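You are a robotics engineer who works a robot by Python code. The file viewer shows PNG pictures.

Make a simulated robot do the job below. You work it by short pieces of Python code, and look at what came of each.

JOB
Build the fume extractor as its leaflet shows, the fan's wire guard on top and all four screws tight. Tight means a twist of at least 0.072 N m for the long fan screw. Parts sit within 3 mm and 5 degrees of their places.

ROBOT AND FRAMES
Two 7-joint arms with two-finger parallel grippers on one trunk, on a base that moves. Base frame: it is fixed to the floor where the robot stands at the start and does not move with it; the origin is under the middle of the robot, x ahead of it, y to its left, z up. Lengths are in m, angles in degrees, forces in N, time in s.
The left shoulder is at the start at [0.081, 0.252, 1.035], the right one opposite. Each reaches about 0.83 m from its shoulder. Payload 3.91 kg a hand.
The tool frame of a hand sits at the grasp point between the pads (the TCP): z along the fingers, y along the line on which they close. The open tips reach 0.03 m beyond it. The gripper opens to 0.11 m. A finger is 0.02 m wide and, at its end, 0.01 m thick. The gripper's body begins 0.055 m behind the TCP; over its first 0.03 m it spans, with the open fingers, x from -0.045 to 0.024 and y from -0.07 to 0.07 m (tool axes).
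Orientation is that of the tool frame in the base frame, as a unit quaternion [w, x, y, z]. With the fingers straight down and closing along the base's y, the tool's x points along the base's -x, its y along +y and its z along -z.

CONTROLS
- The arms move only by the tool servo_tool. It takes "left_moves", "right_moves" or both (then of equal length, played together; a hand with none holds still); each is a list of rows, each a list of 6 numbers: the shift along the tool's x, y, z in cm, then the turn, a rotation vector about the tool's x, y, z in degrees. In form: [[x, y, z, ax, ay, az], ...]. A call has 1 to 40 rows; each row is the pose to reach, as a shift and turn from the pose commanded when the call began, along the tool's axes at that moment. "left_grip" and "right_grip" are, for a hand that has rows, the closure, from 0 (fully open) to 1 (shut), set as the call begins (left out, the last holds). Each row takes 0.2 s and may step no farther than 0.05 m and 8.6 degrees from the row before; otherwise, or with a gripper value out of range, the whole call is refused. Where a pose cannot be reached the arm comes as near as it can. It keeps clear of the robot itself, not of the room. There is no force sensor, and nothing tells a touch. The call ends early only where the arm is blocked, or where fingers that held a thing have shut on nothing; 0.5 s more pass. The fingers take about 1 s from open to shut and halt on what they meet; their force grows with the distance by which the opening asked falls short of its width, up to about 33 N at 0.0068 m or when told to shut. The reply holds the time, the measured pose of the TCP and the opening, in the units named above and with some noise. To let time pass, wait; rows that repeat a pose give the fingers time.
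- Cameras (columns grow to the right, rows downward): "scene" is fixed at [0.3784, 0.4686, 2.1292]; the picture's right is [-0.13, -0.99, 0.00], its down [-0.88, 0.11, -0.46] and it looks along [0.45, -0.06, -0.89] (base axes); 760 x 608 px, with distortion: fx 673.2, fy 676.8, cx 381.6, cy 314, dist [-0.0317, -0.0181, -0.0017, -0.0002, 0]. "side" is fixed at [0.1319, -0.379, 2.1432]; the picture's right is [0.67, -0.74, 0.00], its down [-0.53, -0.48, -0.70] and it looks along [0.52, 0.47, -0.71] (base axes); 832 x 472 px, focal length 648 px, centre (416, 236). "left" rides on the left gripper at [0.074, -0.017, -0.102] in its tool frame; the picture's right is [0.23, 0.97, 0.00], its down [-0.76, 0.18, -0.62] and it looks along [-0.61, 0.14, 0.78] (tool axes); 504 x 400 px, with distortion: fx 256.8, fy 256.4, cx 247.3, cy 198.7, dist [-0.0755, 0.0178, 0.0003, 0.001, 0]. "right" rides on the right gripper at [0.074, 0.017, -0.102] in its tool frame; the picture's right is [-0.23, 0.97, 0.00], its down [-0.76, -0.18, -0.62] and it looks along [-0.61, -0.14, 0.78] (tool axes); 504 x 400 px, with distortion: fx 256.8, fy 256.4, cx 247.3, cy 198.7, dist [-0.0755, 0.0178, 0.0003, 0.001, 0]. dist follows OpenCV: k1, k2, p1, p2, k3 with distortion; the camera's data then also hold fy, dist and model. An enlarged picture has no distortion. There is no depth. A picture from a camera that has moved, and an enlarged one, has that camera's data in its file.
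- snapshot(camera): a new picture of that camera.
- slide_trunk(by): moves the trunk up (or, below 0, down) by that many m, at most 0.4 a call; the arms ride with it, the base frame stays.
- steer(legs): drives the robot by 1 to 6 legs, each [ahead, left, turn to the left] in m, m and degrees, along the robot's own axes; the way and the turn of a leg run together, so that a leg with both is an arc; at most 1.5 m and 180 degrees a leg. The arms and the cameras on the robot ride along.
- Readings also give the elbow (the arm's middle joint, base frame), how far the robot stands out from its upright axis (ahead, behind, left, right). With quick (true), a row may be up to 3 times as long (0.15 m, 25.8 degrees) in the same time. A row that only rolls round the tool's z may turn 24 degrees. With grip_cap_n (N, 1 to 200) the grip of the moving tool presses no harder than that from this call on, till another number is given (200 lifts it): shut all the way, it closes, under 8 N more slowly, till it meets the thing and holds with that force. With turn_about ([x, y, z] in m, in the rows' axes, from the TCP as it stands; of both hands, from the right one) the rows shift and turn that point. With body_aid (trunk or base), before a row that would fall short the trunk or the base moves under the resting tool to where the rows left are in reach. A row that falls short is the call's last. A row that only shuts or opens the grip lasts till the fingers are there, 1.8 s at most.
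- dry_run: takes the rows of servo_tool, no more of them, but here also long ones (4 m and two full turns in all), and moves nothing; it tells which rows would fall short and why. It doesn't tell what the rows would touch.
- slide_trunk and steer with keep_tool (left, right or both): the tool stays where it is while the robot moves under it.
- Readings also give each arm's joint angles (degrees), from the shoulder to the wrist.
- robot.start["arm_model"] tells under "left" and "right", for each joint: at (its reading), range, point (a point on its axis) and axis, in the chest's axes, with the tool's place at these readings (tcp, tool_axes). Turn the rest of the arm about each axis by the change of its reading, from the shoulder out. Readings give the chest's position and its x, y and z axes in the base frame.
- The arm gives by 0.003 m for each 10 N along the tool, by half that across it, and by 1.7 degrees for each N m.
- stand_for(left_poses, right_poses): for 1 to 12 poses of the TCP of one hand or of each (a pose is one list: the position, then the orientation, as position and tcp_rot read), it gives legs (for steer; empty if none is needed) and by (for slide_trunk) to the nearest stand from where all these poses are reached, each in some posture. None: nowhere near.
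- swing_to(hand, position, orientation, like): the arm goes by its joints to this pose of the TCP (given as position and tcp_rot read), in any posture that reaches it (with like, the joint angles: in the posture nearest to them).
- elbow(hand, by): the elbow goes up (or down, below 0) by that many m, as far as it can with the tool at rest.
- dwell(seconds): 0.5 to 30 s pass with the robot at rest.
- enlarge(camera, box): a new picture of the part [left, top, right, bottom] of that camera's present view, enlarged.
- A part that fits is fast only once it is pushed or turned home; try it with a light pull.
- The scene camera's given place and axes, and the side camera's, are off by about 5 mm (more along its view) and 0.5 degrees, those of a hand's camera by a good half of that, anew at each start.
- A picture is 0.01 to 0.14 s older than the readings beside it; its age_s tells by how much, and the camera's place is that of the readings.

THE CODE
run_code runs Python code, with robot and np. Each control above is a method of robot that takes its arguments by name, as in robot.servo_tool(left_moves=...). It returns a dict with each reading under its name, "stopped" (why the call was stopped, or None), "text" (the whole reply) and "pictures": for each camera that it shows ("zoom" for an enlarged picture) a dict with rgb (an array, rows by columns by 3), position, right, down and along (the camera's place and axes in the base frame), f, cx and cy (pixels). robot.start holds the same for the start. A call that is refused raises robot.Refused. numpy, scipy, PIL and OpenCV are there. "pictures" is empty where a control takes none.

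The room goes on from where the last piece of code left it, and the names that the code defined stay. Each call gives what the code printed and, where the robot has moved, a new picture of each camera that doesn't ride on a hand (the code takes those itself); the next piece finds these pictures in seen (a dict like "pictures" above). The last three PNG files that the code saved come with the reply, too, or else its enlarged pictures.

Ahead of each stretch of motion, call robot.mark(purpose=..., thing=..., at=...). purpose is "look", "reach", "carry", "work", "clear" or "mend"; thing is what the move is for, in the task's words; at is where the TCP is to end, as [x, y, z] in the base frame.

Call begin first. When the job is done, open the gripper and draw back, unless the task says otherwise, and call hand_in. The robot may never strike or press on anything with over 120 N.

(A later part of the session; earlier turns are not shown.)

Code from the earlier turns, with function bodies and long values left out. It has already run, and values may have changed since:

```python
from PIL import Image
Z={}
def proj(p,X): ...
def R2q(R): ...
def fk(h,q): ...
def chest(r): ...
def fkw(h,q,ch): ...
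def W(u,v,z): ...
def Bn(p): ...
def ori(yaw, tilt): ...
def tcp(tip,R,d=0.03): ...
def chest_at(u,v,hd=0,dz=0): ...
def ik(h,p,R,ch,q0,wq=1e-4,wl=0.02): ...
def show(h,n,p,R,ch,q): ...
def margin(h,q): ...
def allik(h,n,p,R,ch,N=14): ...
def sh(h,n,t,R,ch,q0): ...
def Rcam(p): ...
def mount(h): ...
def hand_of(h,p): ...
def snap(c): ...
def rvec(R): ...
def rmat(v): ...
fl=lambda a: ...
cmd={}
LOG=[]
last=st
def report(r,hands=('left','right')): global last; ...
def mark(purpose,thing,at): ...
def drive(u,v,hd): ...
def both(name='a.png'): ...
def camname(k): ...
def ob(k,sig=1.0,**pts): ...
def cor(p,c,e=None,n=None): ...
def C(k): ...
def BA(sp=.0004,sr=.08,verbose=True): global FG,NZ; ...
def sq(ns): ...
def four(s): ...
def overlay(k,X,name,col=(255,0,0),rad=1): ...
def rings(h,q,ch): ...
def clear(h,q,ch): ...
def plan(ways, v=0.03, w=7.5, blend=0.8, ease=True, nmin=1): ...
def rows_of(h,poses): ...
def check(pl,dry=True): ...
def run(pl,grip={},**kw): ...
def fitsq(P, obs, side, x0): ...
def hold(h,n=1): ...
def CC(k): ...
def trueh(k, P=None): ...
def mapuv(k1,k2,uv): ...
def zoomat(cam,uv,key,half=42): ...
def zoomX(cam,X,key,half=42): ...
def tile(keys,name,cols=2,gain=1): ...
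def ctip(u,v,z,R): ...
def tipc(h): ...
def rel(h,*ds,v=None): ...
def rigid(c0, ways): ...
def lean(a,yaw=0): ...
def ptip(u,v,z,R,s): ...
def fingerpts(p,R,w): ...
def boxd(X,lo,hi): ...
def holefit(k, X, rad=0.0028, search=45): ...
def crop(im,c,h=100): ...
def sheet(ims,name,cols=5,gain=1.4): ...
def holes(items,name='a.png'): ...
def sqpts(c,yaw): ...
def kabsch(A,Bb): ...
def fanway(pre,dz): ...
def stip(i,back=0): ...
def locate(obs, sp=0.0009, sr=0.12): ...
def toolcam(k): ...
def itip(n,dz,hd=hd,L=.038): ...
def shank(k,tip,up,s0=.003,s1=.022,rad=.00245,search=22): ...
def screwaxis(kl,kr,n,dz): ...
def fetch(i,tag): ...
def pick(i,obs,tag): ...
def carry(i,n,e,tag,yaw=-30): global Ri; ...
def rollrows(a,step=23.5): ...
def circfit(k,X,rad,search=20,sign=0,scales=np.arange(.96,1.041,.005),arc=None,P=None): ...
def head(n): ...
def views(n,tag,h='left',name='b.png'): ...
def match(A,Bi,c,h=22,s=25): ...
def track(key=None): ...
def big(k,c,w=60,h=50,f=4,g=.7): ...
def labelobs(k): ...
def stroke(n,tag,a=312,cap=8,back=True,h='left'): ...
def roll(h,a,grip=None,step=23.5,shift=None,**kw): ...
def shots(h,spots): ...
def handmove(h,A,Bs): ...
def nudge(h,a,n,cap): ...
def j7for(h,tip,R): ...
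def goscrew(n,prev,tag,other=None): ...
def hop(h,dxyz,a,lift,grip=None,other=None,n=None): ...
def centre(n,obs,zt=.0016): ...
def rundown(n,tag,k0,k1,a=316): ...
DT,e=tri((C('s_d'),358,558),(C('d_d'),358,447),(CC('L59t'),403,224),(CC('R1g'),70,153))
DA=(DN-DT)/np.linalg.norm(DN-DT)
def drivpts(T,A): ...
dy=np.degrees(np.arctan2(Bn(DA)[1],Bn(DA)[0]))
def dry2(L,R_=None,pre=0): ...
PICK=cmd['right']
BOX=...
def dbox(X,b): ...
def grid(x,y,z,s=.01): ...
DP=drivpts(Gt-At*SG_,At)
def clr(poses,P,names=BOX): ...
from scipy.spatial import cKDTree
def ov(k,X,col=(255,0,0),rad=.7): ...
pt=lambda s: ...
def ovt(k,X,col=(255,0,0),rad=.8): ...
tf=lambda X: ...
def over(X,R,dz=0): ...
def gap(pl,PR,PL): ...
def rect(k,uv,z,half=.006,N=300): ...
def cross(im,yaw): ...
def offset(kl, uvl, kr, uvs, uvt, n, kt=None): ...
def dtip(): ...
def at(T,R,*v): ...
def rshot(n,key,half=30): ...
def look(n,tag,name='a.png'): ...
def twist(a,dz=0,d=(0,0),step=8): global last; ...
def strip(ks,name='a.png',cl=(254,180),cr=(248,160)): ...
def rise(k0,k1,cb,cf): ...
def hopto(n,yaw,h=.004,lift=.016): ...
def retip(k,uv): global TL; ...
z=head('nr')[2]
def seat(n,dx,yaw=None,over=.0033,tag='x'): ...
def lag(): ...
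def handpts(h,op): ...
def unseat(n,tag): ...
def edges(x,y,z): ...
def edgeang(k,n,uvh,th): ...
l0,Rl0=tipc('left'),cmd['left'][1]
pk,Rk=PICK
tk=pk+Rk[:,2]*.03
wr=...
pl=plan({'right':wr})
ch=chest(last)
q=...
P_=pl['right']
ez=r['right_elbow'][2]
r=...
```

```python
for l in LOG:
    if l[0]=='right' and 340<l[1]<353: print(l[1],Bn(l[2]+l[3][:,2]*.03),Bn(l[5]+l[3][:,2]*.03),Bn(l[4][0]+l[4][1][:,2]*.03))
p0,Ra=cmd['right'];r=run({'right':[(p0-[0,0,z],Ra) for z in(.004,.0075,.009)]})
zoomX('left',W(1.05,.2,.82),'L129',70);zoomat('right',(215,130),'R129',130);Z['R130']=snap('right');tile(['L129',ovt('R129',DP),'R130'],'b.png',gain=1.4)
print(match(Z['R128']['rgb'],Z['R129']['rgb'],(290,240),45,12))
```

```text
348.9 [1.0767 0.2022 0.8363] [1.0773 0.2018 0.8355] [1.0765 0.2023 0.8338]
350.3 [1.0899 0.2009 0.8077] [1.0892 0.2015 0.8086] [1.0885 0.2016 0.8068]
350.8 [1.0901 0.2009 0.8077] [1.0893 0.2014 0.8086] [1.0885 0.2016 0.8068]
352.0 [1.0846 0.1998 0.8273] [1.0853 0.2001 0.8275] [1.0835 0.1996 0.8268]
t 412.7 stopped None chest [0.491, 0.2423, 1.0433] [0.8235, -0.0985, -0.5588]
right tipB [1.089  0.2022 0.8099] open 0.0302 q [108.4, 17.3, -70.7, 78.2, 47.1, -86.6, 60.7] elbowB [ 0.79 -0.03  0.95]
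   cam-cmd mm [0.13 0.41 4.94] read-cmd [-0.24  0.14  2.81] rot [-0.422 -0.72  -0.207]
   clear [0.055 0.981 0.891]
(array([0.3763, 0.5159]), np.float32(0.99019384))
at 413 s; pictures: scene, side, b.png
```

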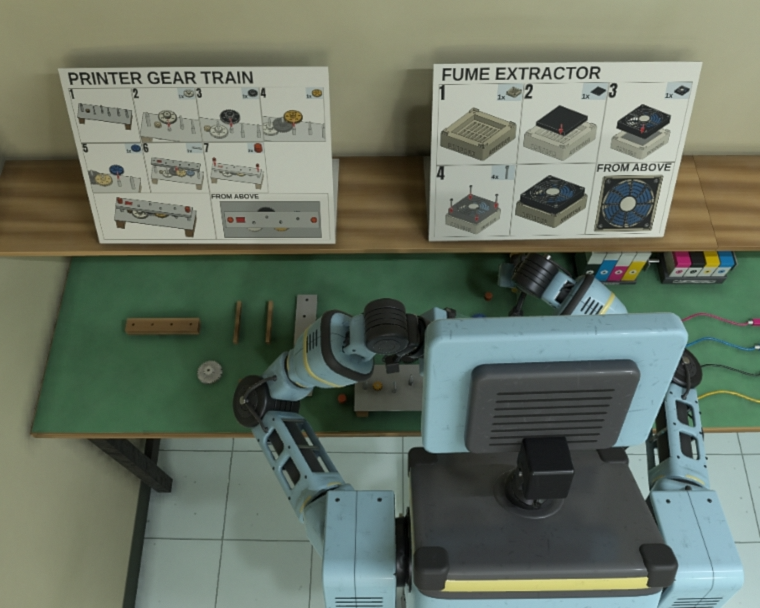

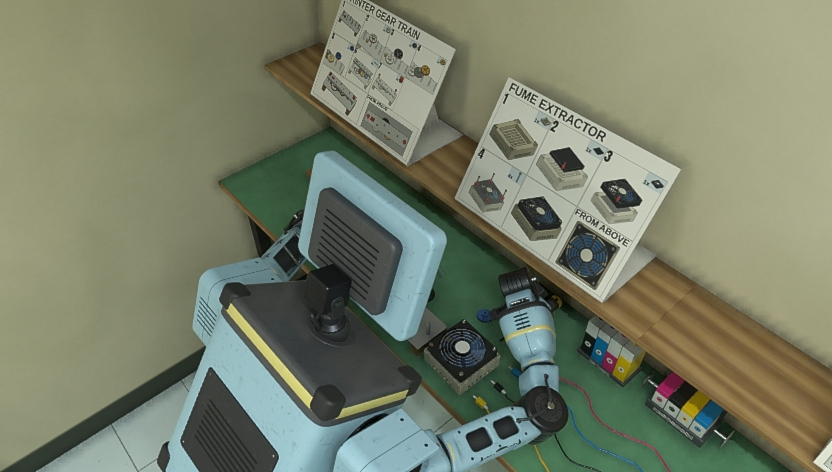

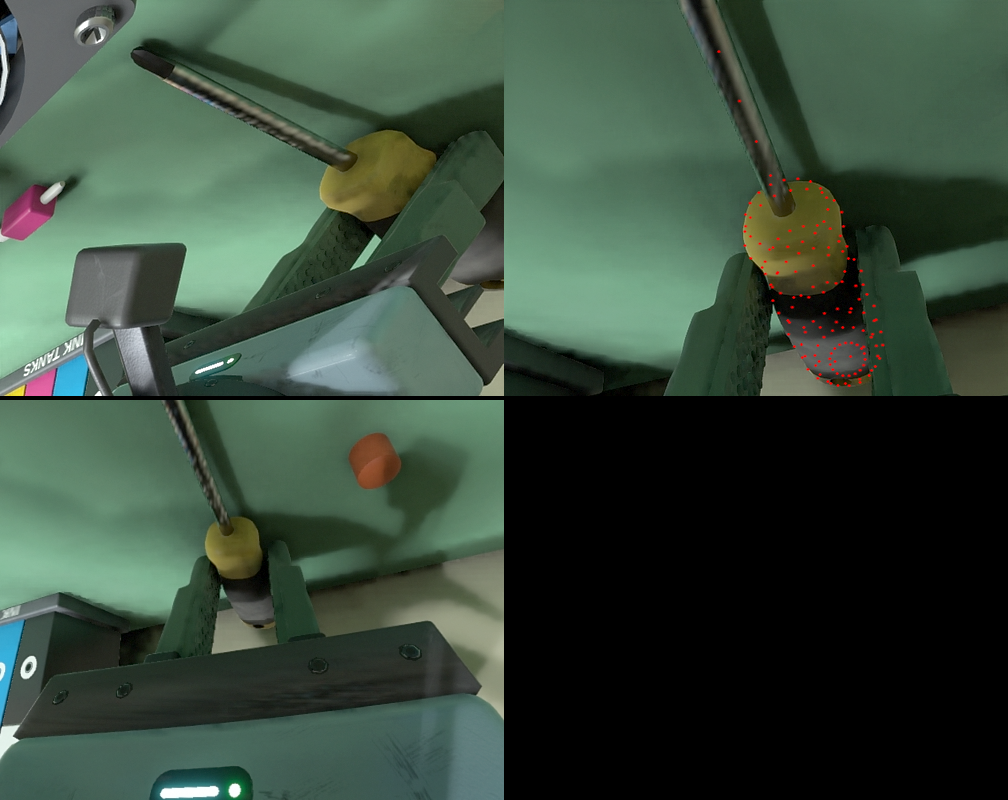

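```python
tout=W(.80,0.0,.985);Rout=ori(25,35)
mark('clear','screwdriver',tcp(tout,Rout))
r=run(hold('right',2),{'right':.044})
zoomat('right',(215,130),'R131',130);zoomX('left',W(1.05,.2,.82),'L131',70);tile(['L131',ovt('R131',DP)],'b.png',gain=1.4)
wr=[(W(1.072,.2033,.834),Rk,.014),(W(1.02,.195,.856),ori(dy+3,29),.025),(W(.93,.13,.905),ori(8,31),.035),(tout,Rout,.042)]
pl=plan({'right':wr});check(pl,False);clr(pl['right'],handpts('right',.11),['ink','housing','shelf'])
gap({'right':pl['right'],'left':[cmd['left']]*len(pl['right'])},np.vstack([handpts('right',.11),grid((-.05,.05),(-.05,.05),(-.25,-.17))]),handpts('left',.11))
Dw=cmd['right'][0]+[0,0,.003]+DP@cmd['right'][1].T
print([int(1e3*cKDTree(p+handpts('right',.044)@R.T).query(Dw)[0].min()) for p,R in pl['right']])
```

```text
t 413.5 stopped None chest [0.4913, 0.2422, 1.0433] [0.8233, -0.0984, -0.559]
right tipB [1.088 0.202 0.806] open 0.0441 q [108.3, 17.4, -70.7, 78.2, 47.0, -86.4, 60.8] elbowB [ 0.79 -0.02  0.95]
   cam-cmd mm [-0.85  0.29  1.04] read-cmd [-0.58 -0.4   2.21] rot [-0.354 -0.662 -0.204]
   clear [0.056 0.982 0.89 ]
right 14 rows; shelf mm [ 52  40  29  22  29  45  65  88 113 140 168 195 222 235] wall 0.979 low 0.895 margin 2 err 0.0000 [114.  87. -47. 142.  98. -81.  33.]
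   ink [ 65  66  66  67  73  80  93 112 134 157 181 206 231 245]
   housing [ 16  15  10  17  25  37  49  31  33  50  75 105 137 153]
   shelf [ 97  85  73  64  54  53  64  73  86 101 115 133 156 168]
[72, 70, 68, 66, 72, 92, 109, 124, 140, 167, 198, 227, 254, 264]
[7, 11, 14, 26, 41, 54, 72, 94, 125, 163, 201, 242, 283, 304]
at 414 s; pictures: scene, side, b.png
```

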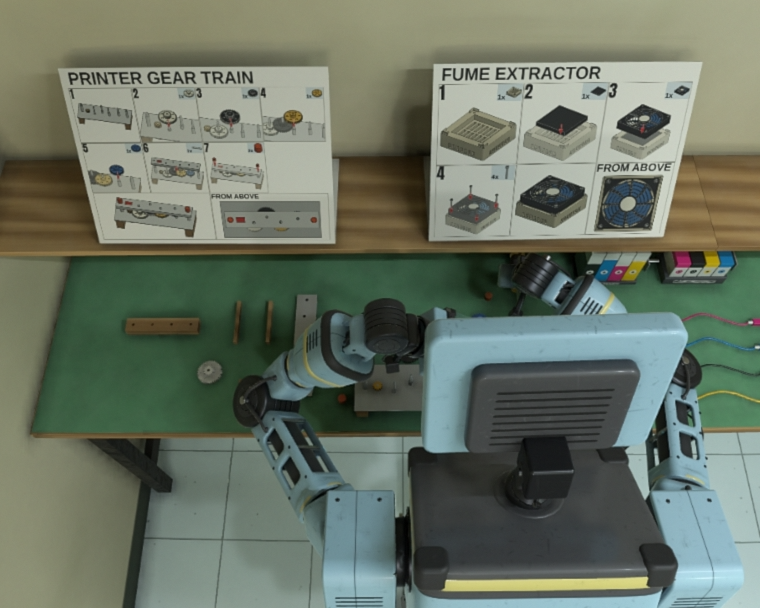

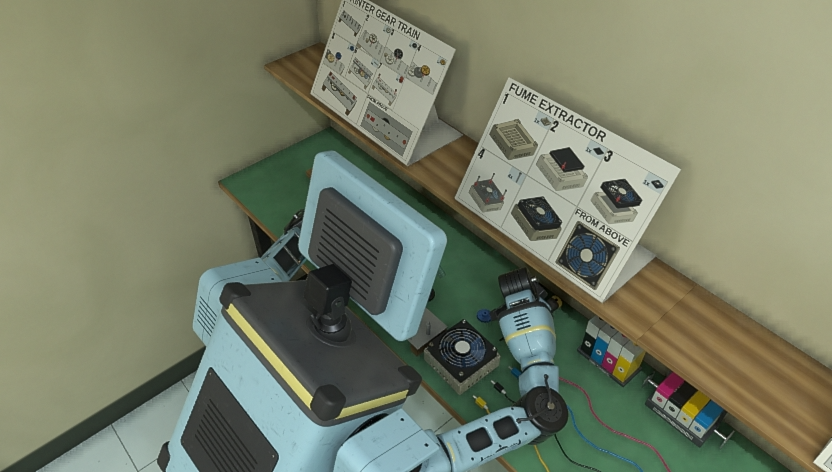

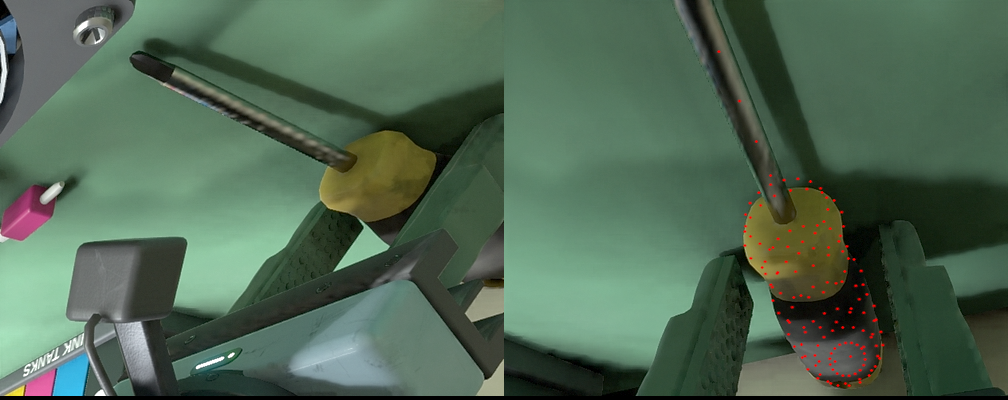

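```python
tout=W(.865,0.02,.965);Rout=ori(42,38)
wr=[(W(1.072,.2033,.834),Rk,.014),(W(1.02,.19,.852),ori(dy+5,29),.025),(W(.94,.125,.895),ori(15,32),.035),(tout,Rout,.042)]
pl=plan({'right':wr});check(pl,False);clr(pl['right'],handpts('right',.11),['ink','housing','shelf'])
d=robot.dry_run(right_moves=rows_of('right',pl['right']))['text'];print(d)
if 'every row' in d:
    mark('clear','screwdriver',pl['right'][-1][0]);r=run(pl,{'right':.11})
track();Z['L132'],Z['R132']=both('a.png')
Z['d132']=robot.enlarge(camera='side',box=[390,270,610,420])['pictures']['zoom'];Image.fromarray(ov('d132',np.array([DT+DA*s for s in np.arange(0,.21,.01)]))).save('b.png')
```

```text
right 13 rows; shelf mm [ 53  41  30  24  30  44  62  82 102 119 135 149 156] wall 0.979 low 0.895 margin 14 err 0.0000 [ 98.  77. -39. 129.  96. -76.  10.]
   ink [ 65  66  65  65  68  72  82  97 113 126 139 154 162]
   housing [ 16  15  10  14  21  30  40  28  24  47  79 115 134]
   shelf [97 85 75 66 59 55 62 75 79 87 93 96 97]
every row is in reach
t 416.6 stopped None chest [0.4916, 0.2419, 1.0432] [0.8229, -0.0983, -0.5596]
right tipB [0.8634 0.0198 0.9648] open 0.1103 q [103.7, 79.6, -46.2, 130.0, 96.8, -72.0, 9.0] elbowB [ 0.56 -0.28  1.02]
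   cam-cmd mm [-1.85 -0.38 -0.47] read-cmd [-1.33 -0.39 -1.14] rot [ 0.049 -0.816 -0.245]
   clear [0.16  1.265 0.959]
housing: shift mm [-0.99 -1.97] turn -2.52 7 res 0.28
at 417 s; pictures: scene, side, a.png, b.png
```

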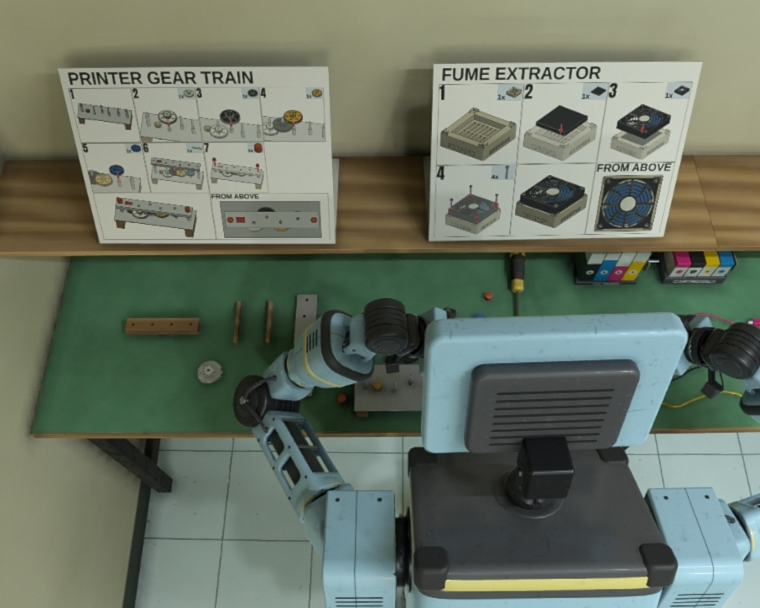

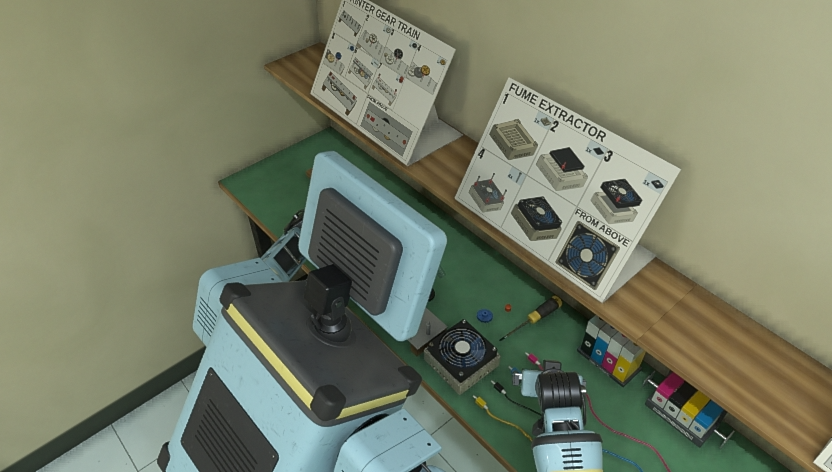

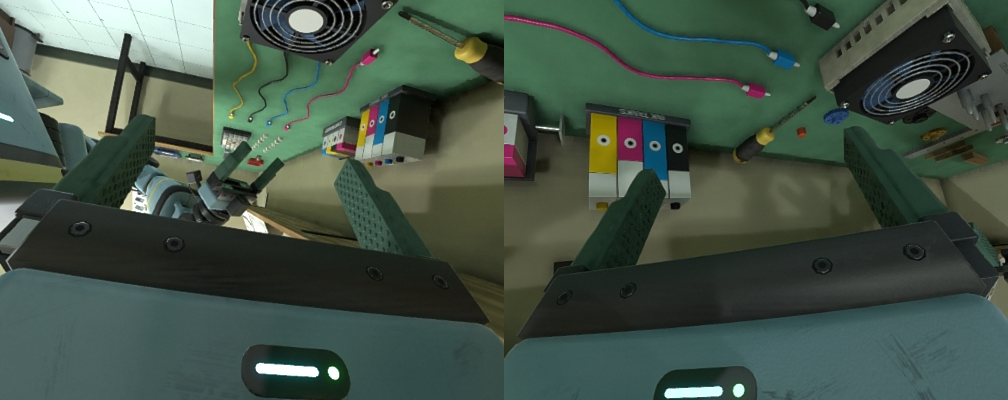

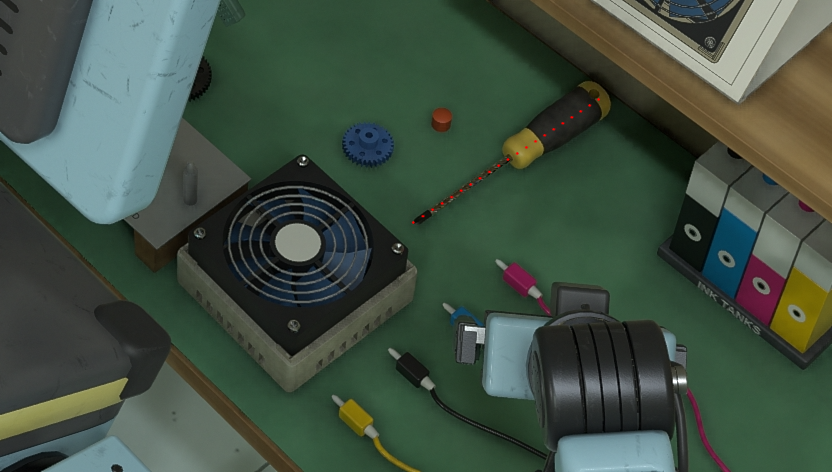

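```python
ims=[]
for n in['nr','nl','fl','fr']:
    zoomat('side',proj(cor(snap('side'),'side'),head(n)),'d133',30);im=rect('d133',proj(C('d133'),head(n)),z);ims.append(cross(im,-20.5))
im2=[]
for n,c in[('nr','left'),('nl','right'),('fl','right'),('fr','left')]:
    k=c[0].upper()+'133';zoomX(c,head(n),k,16);im2.append(cross(rect(k,proj(C(k),head(n)),z),-20.5))
Image.fromarray(np.vstack([np.hstack(ims),np.hstack(im2)])).save('a.png')
S0=robot.start['pictures']
Image.fromarray(np.hstack([S0['scene']['rgb'],snap('scene')['rgb']])).save('b.png');Image.fromarray(np.vstack([S0['side']['rgb'],snap('side')['rgb']])).save('c.png')
print(last['left_opening'],last['right_opening'])
```

```text
0.1094 0.1103
at 417 s; pictures: a.png, b.png, c.png
```

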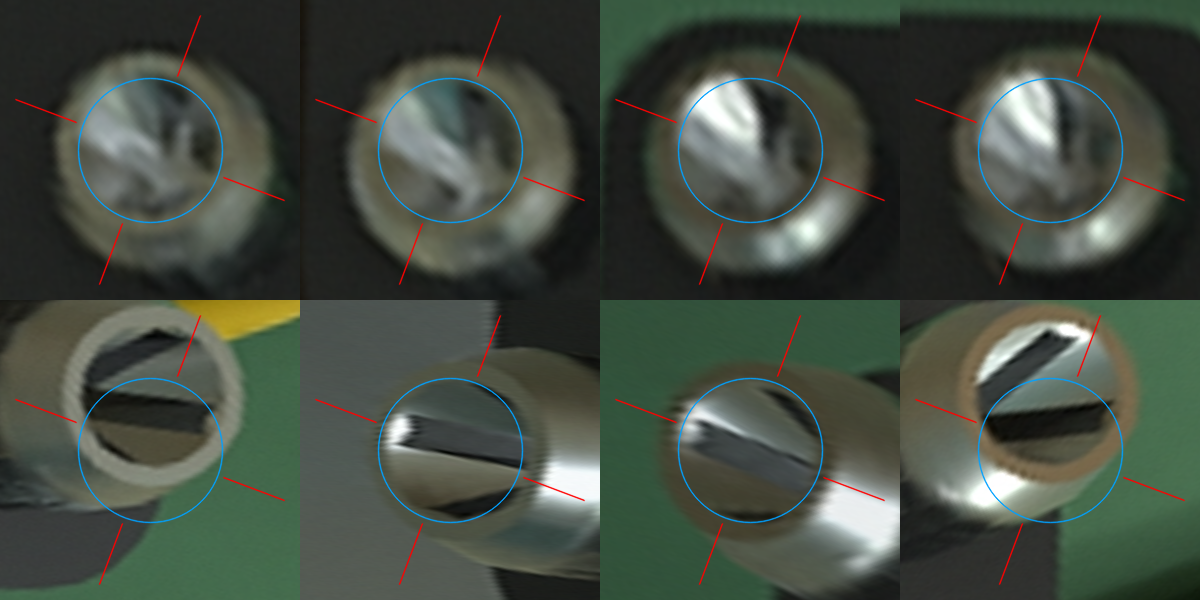

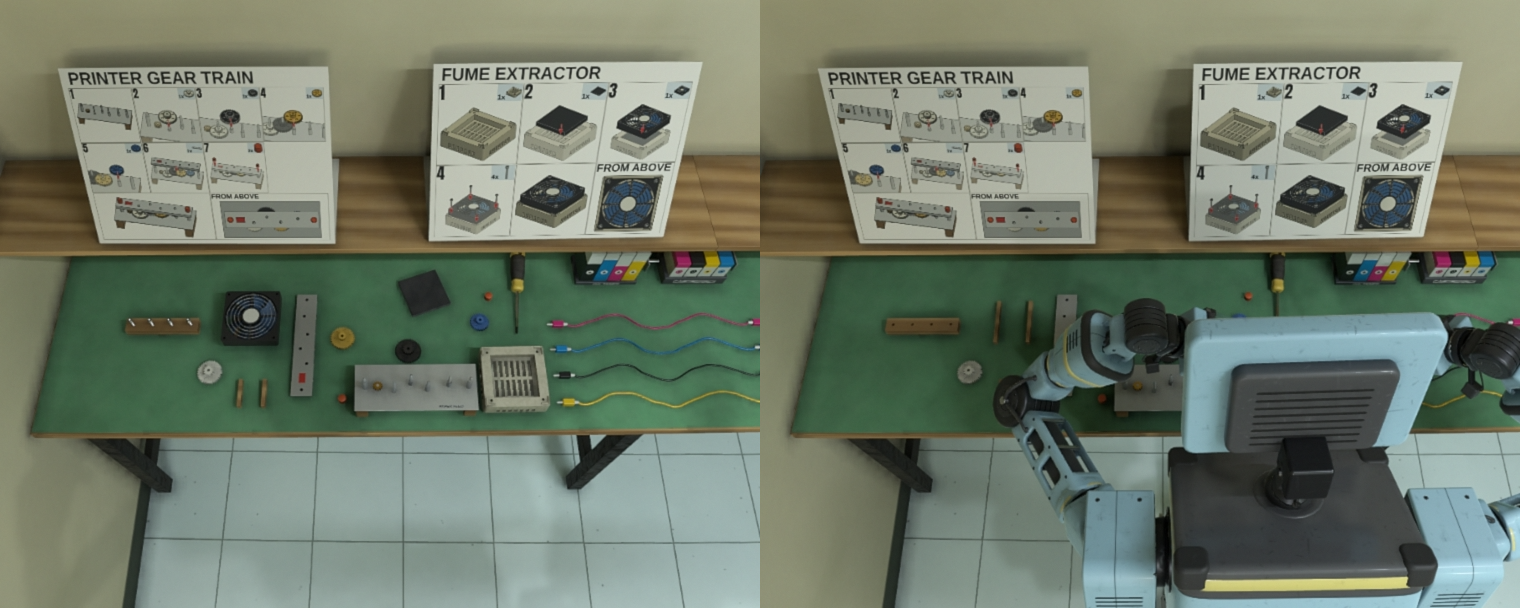

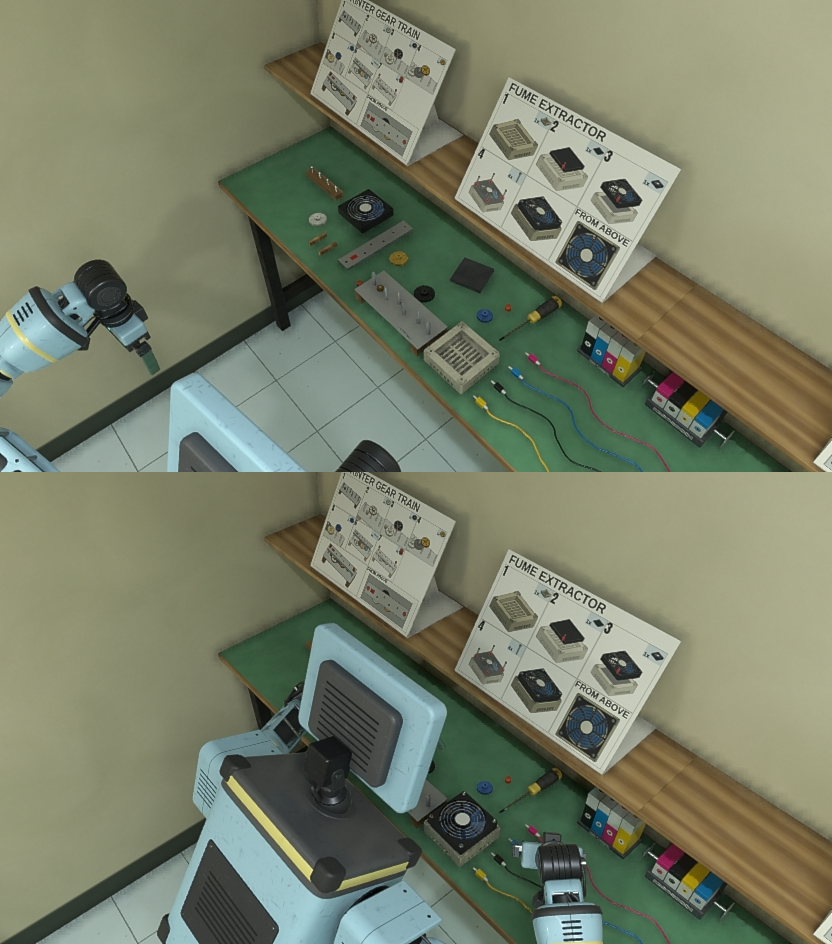

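Request:
hand_in()

```text
Handed in.
```

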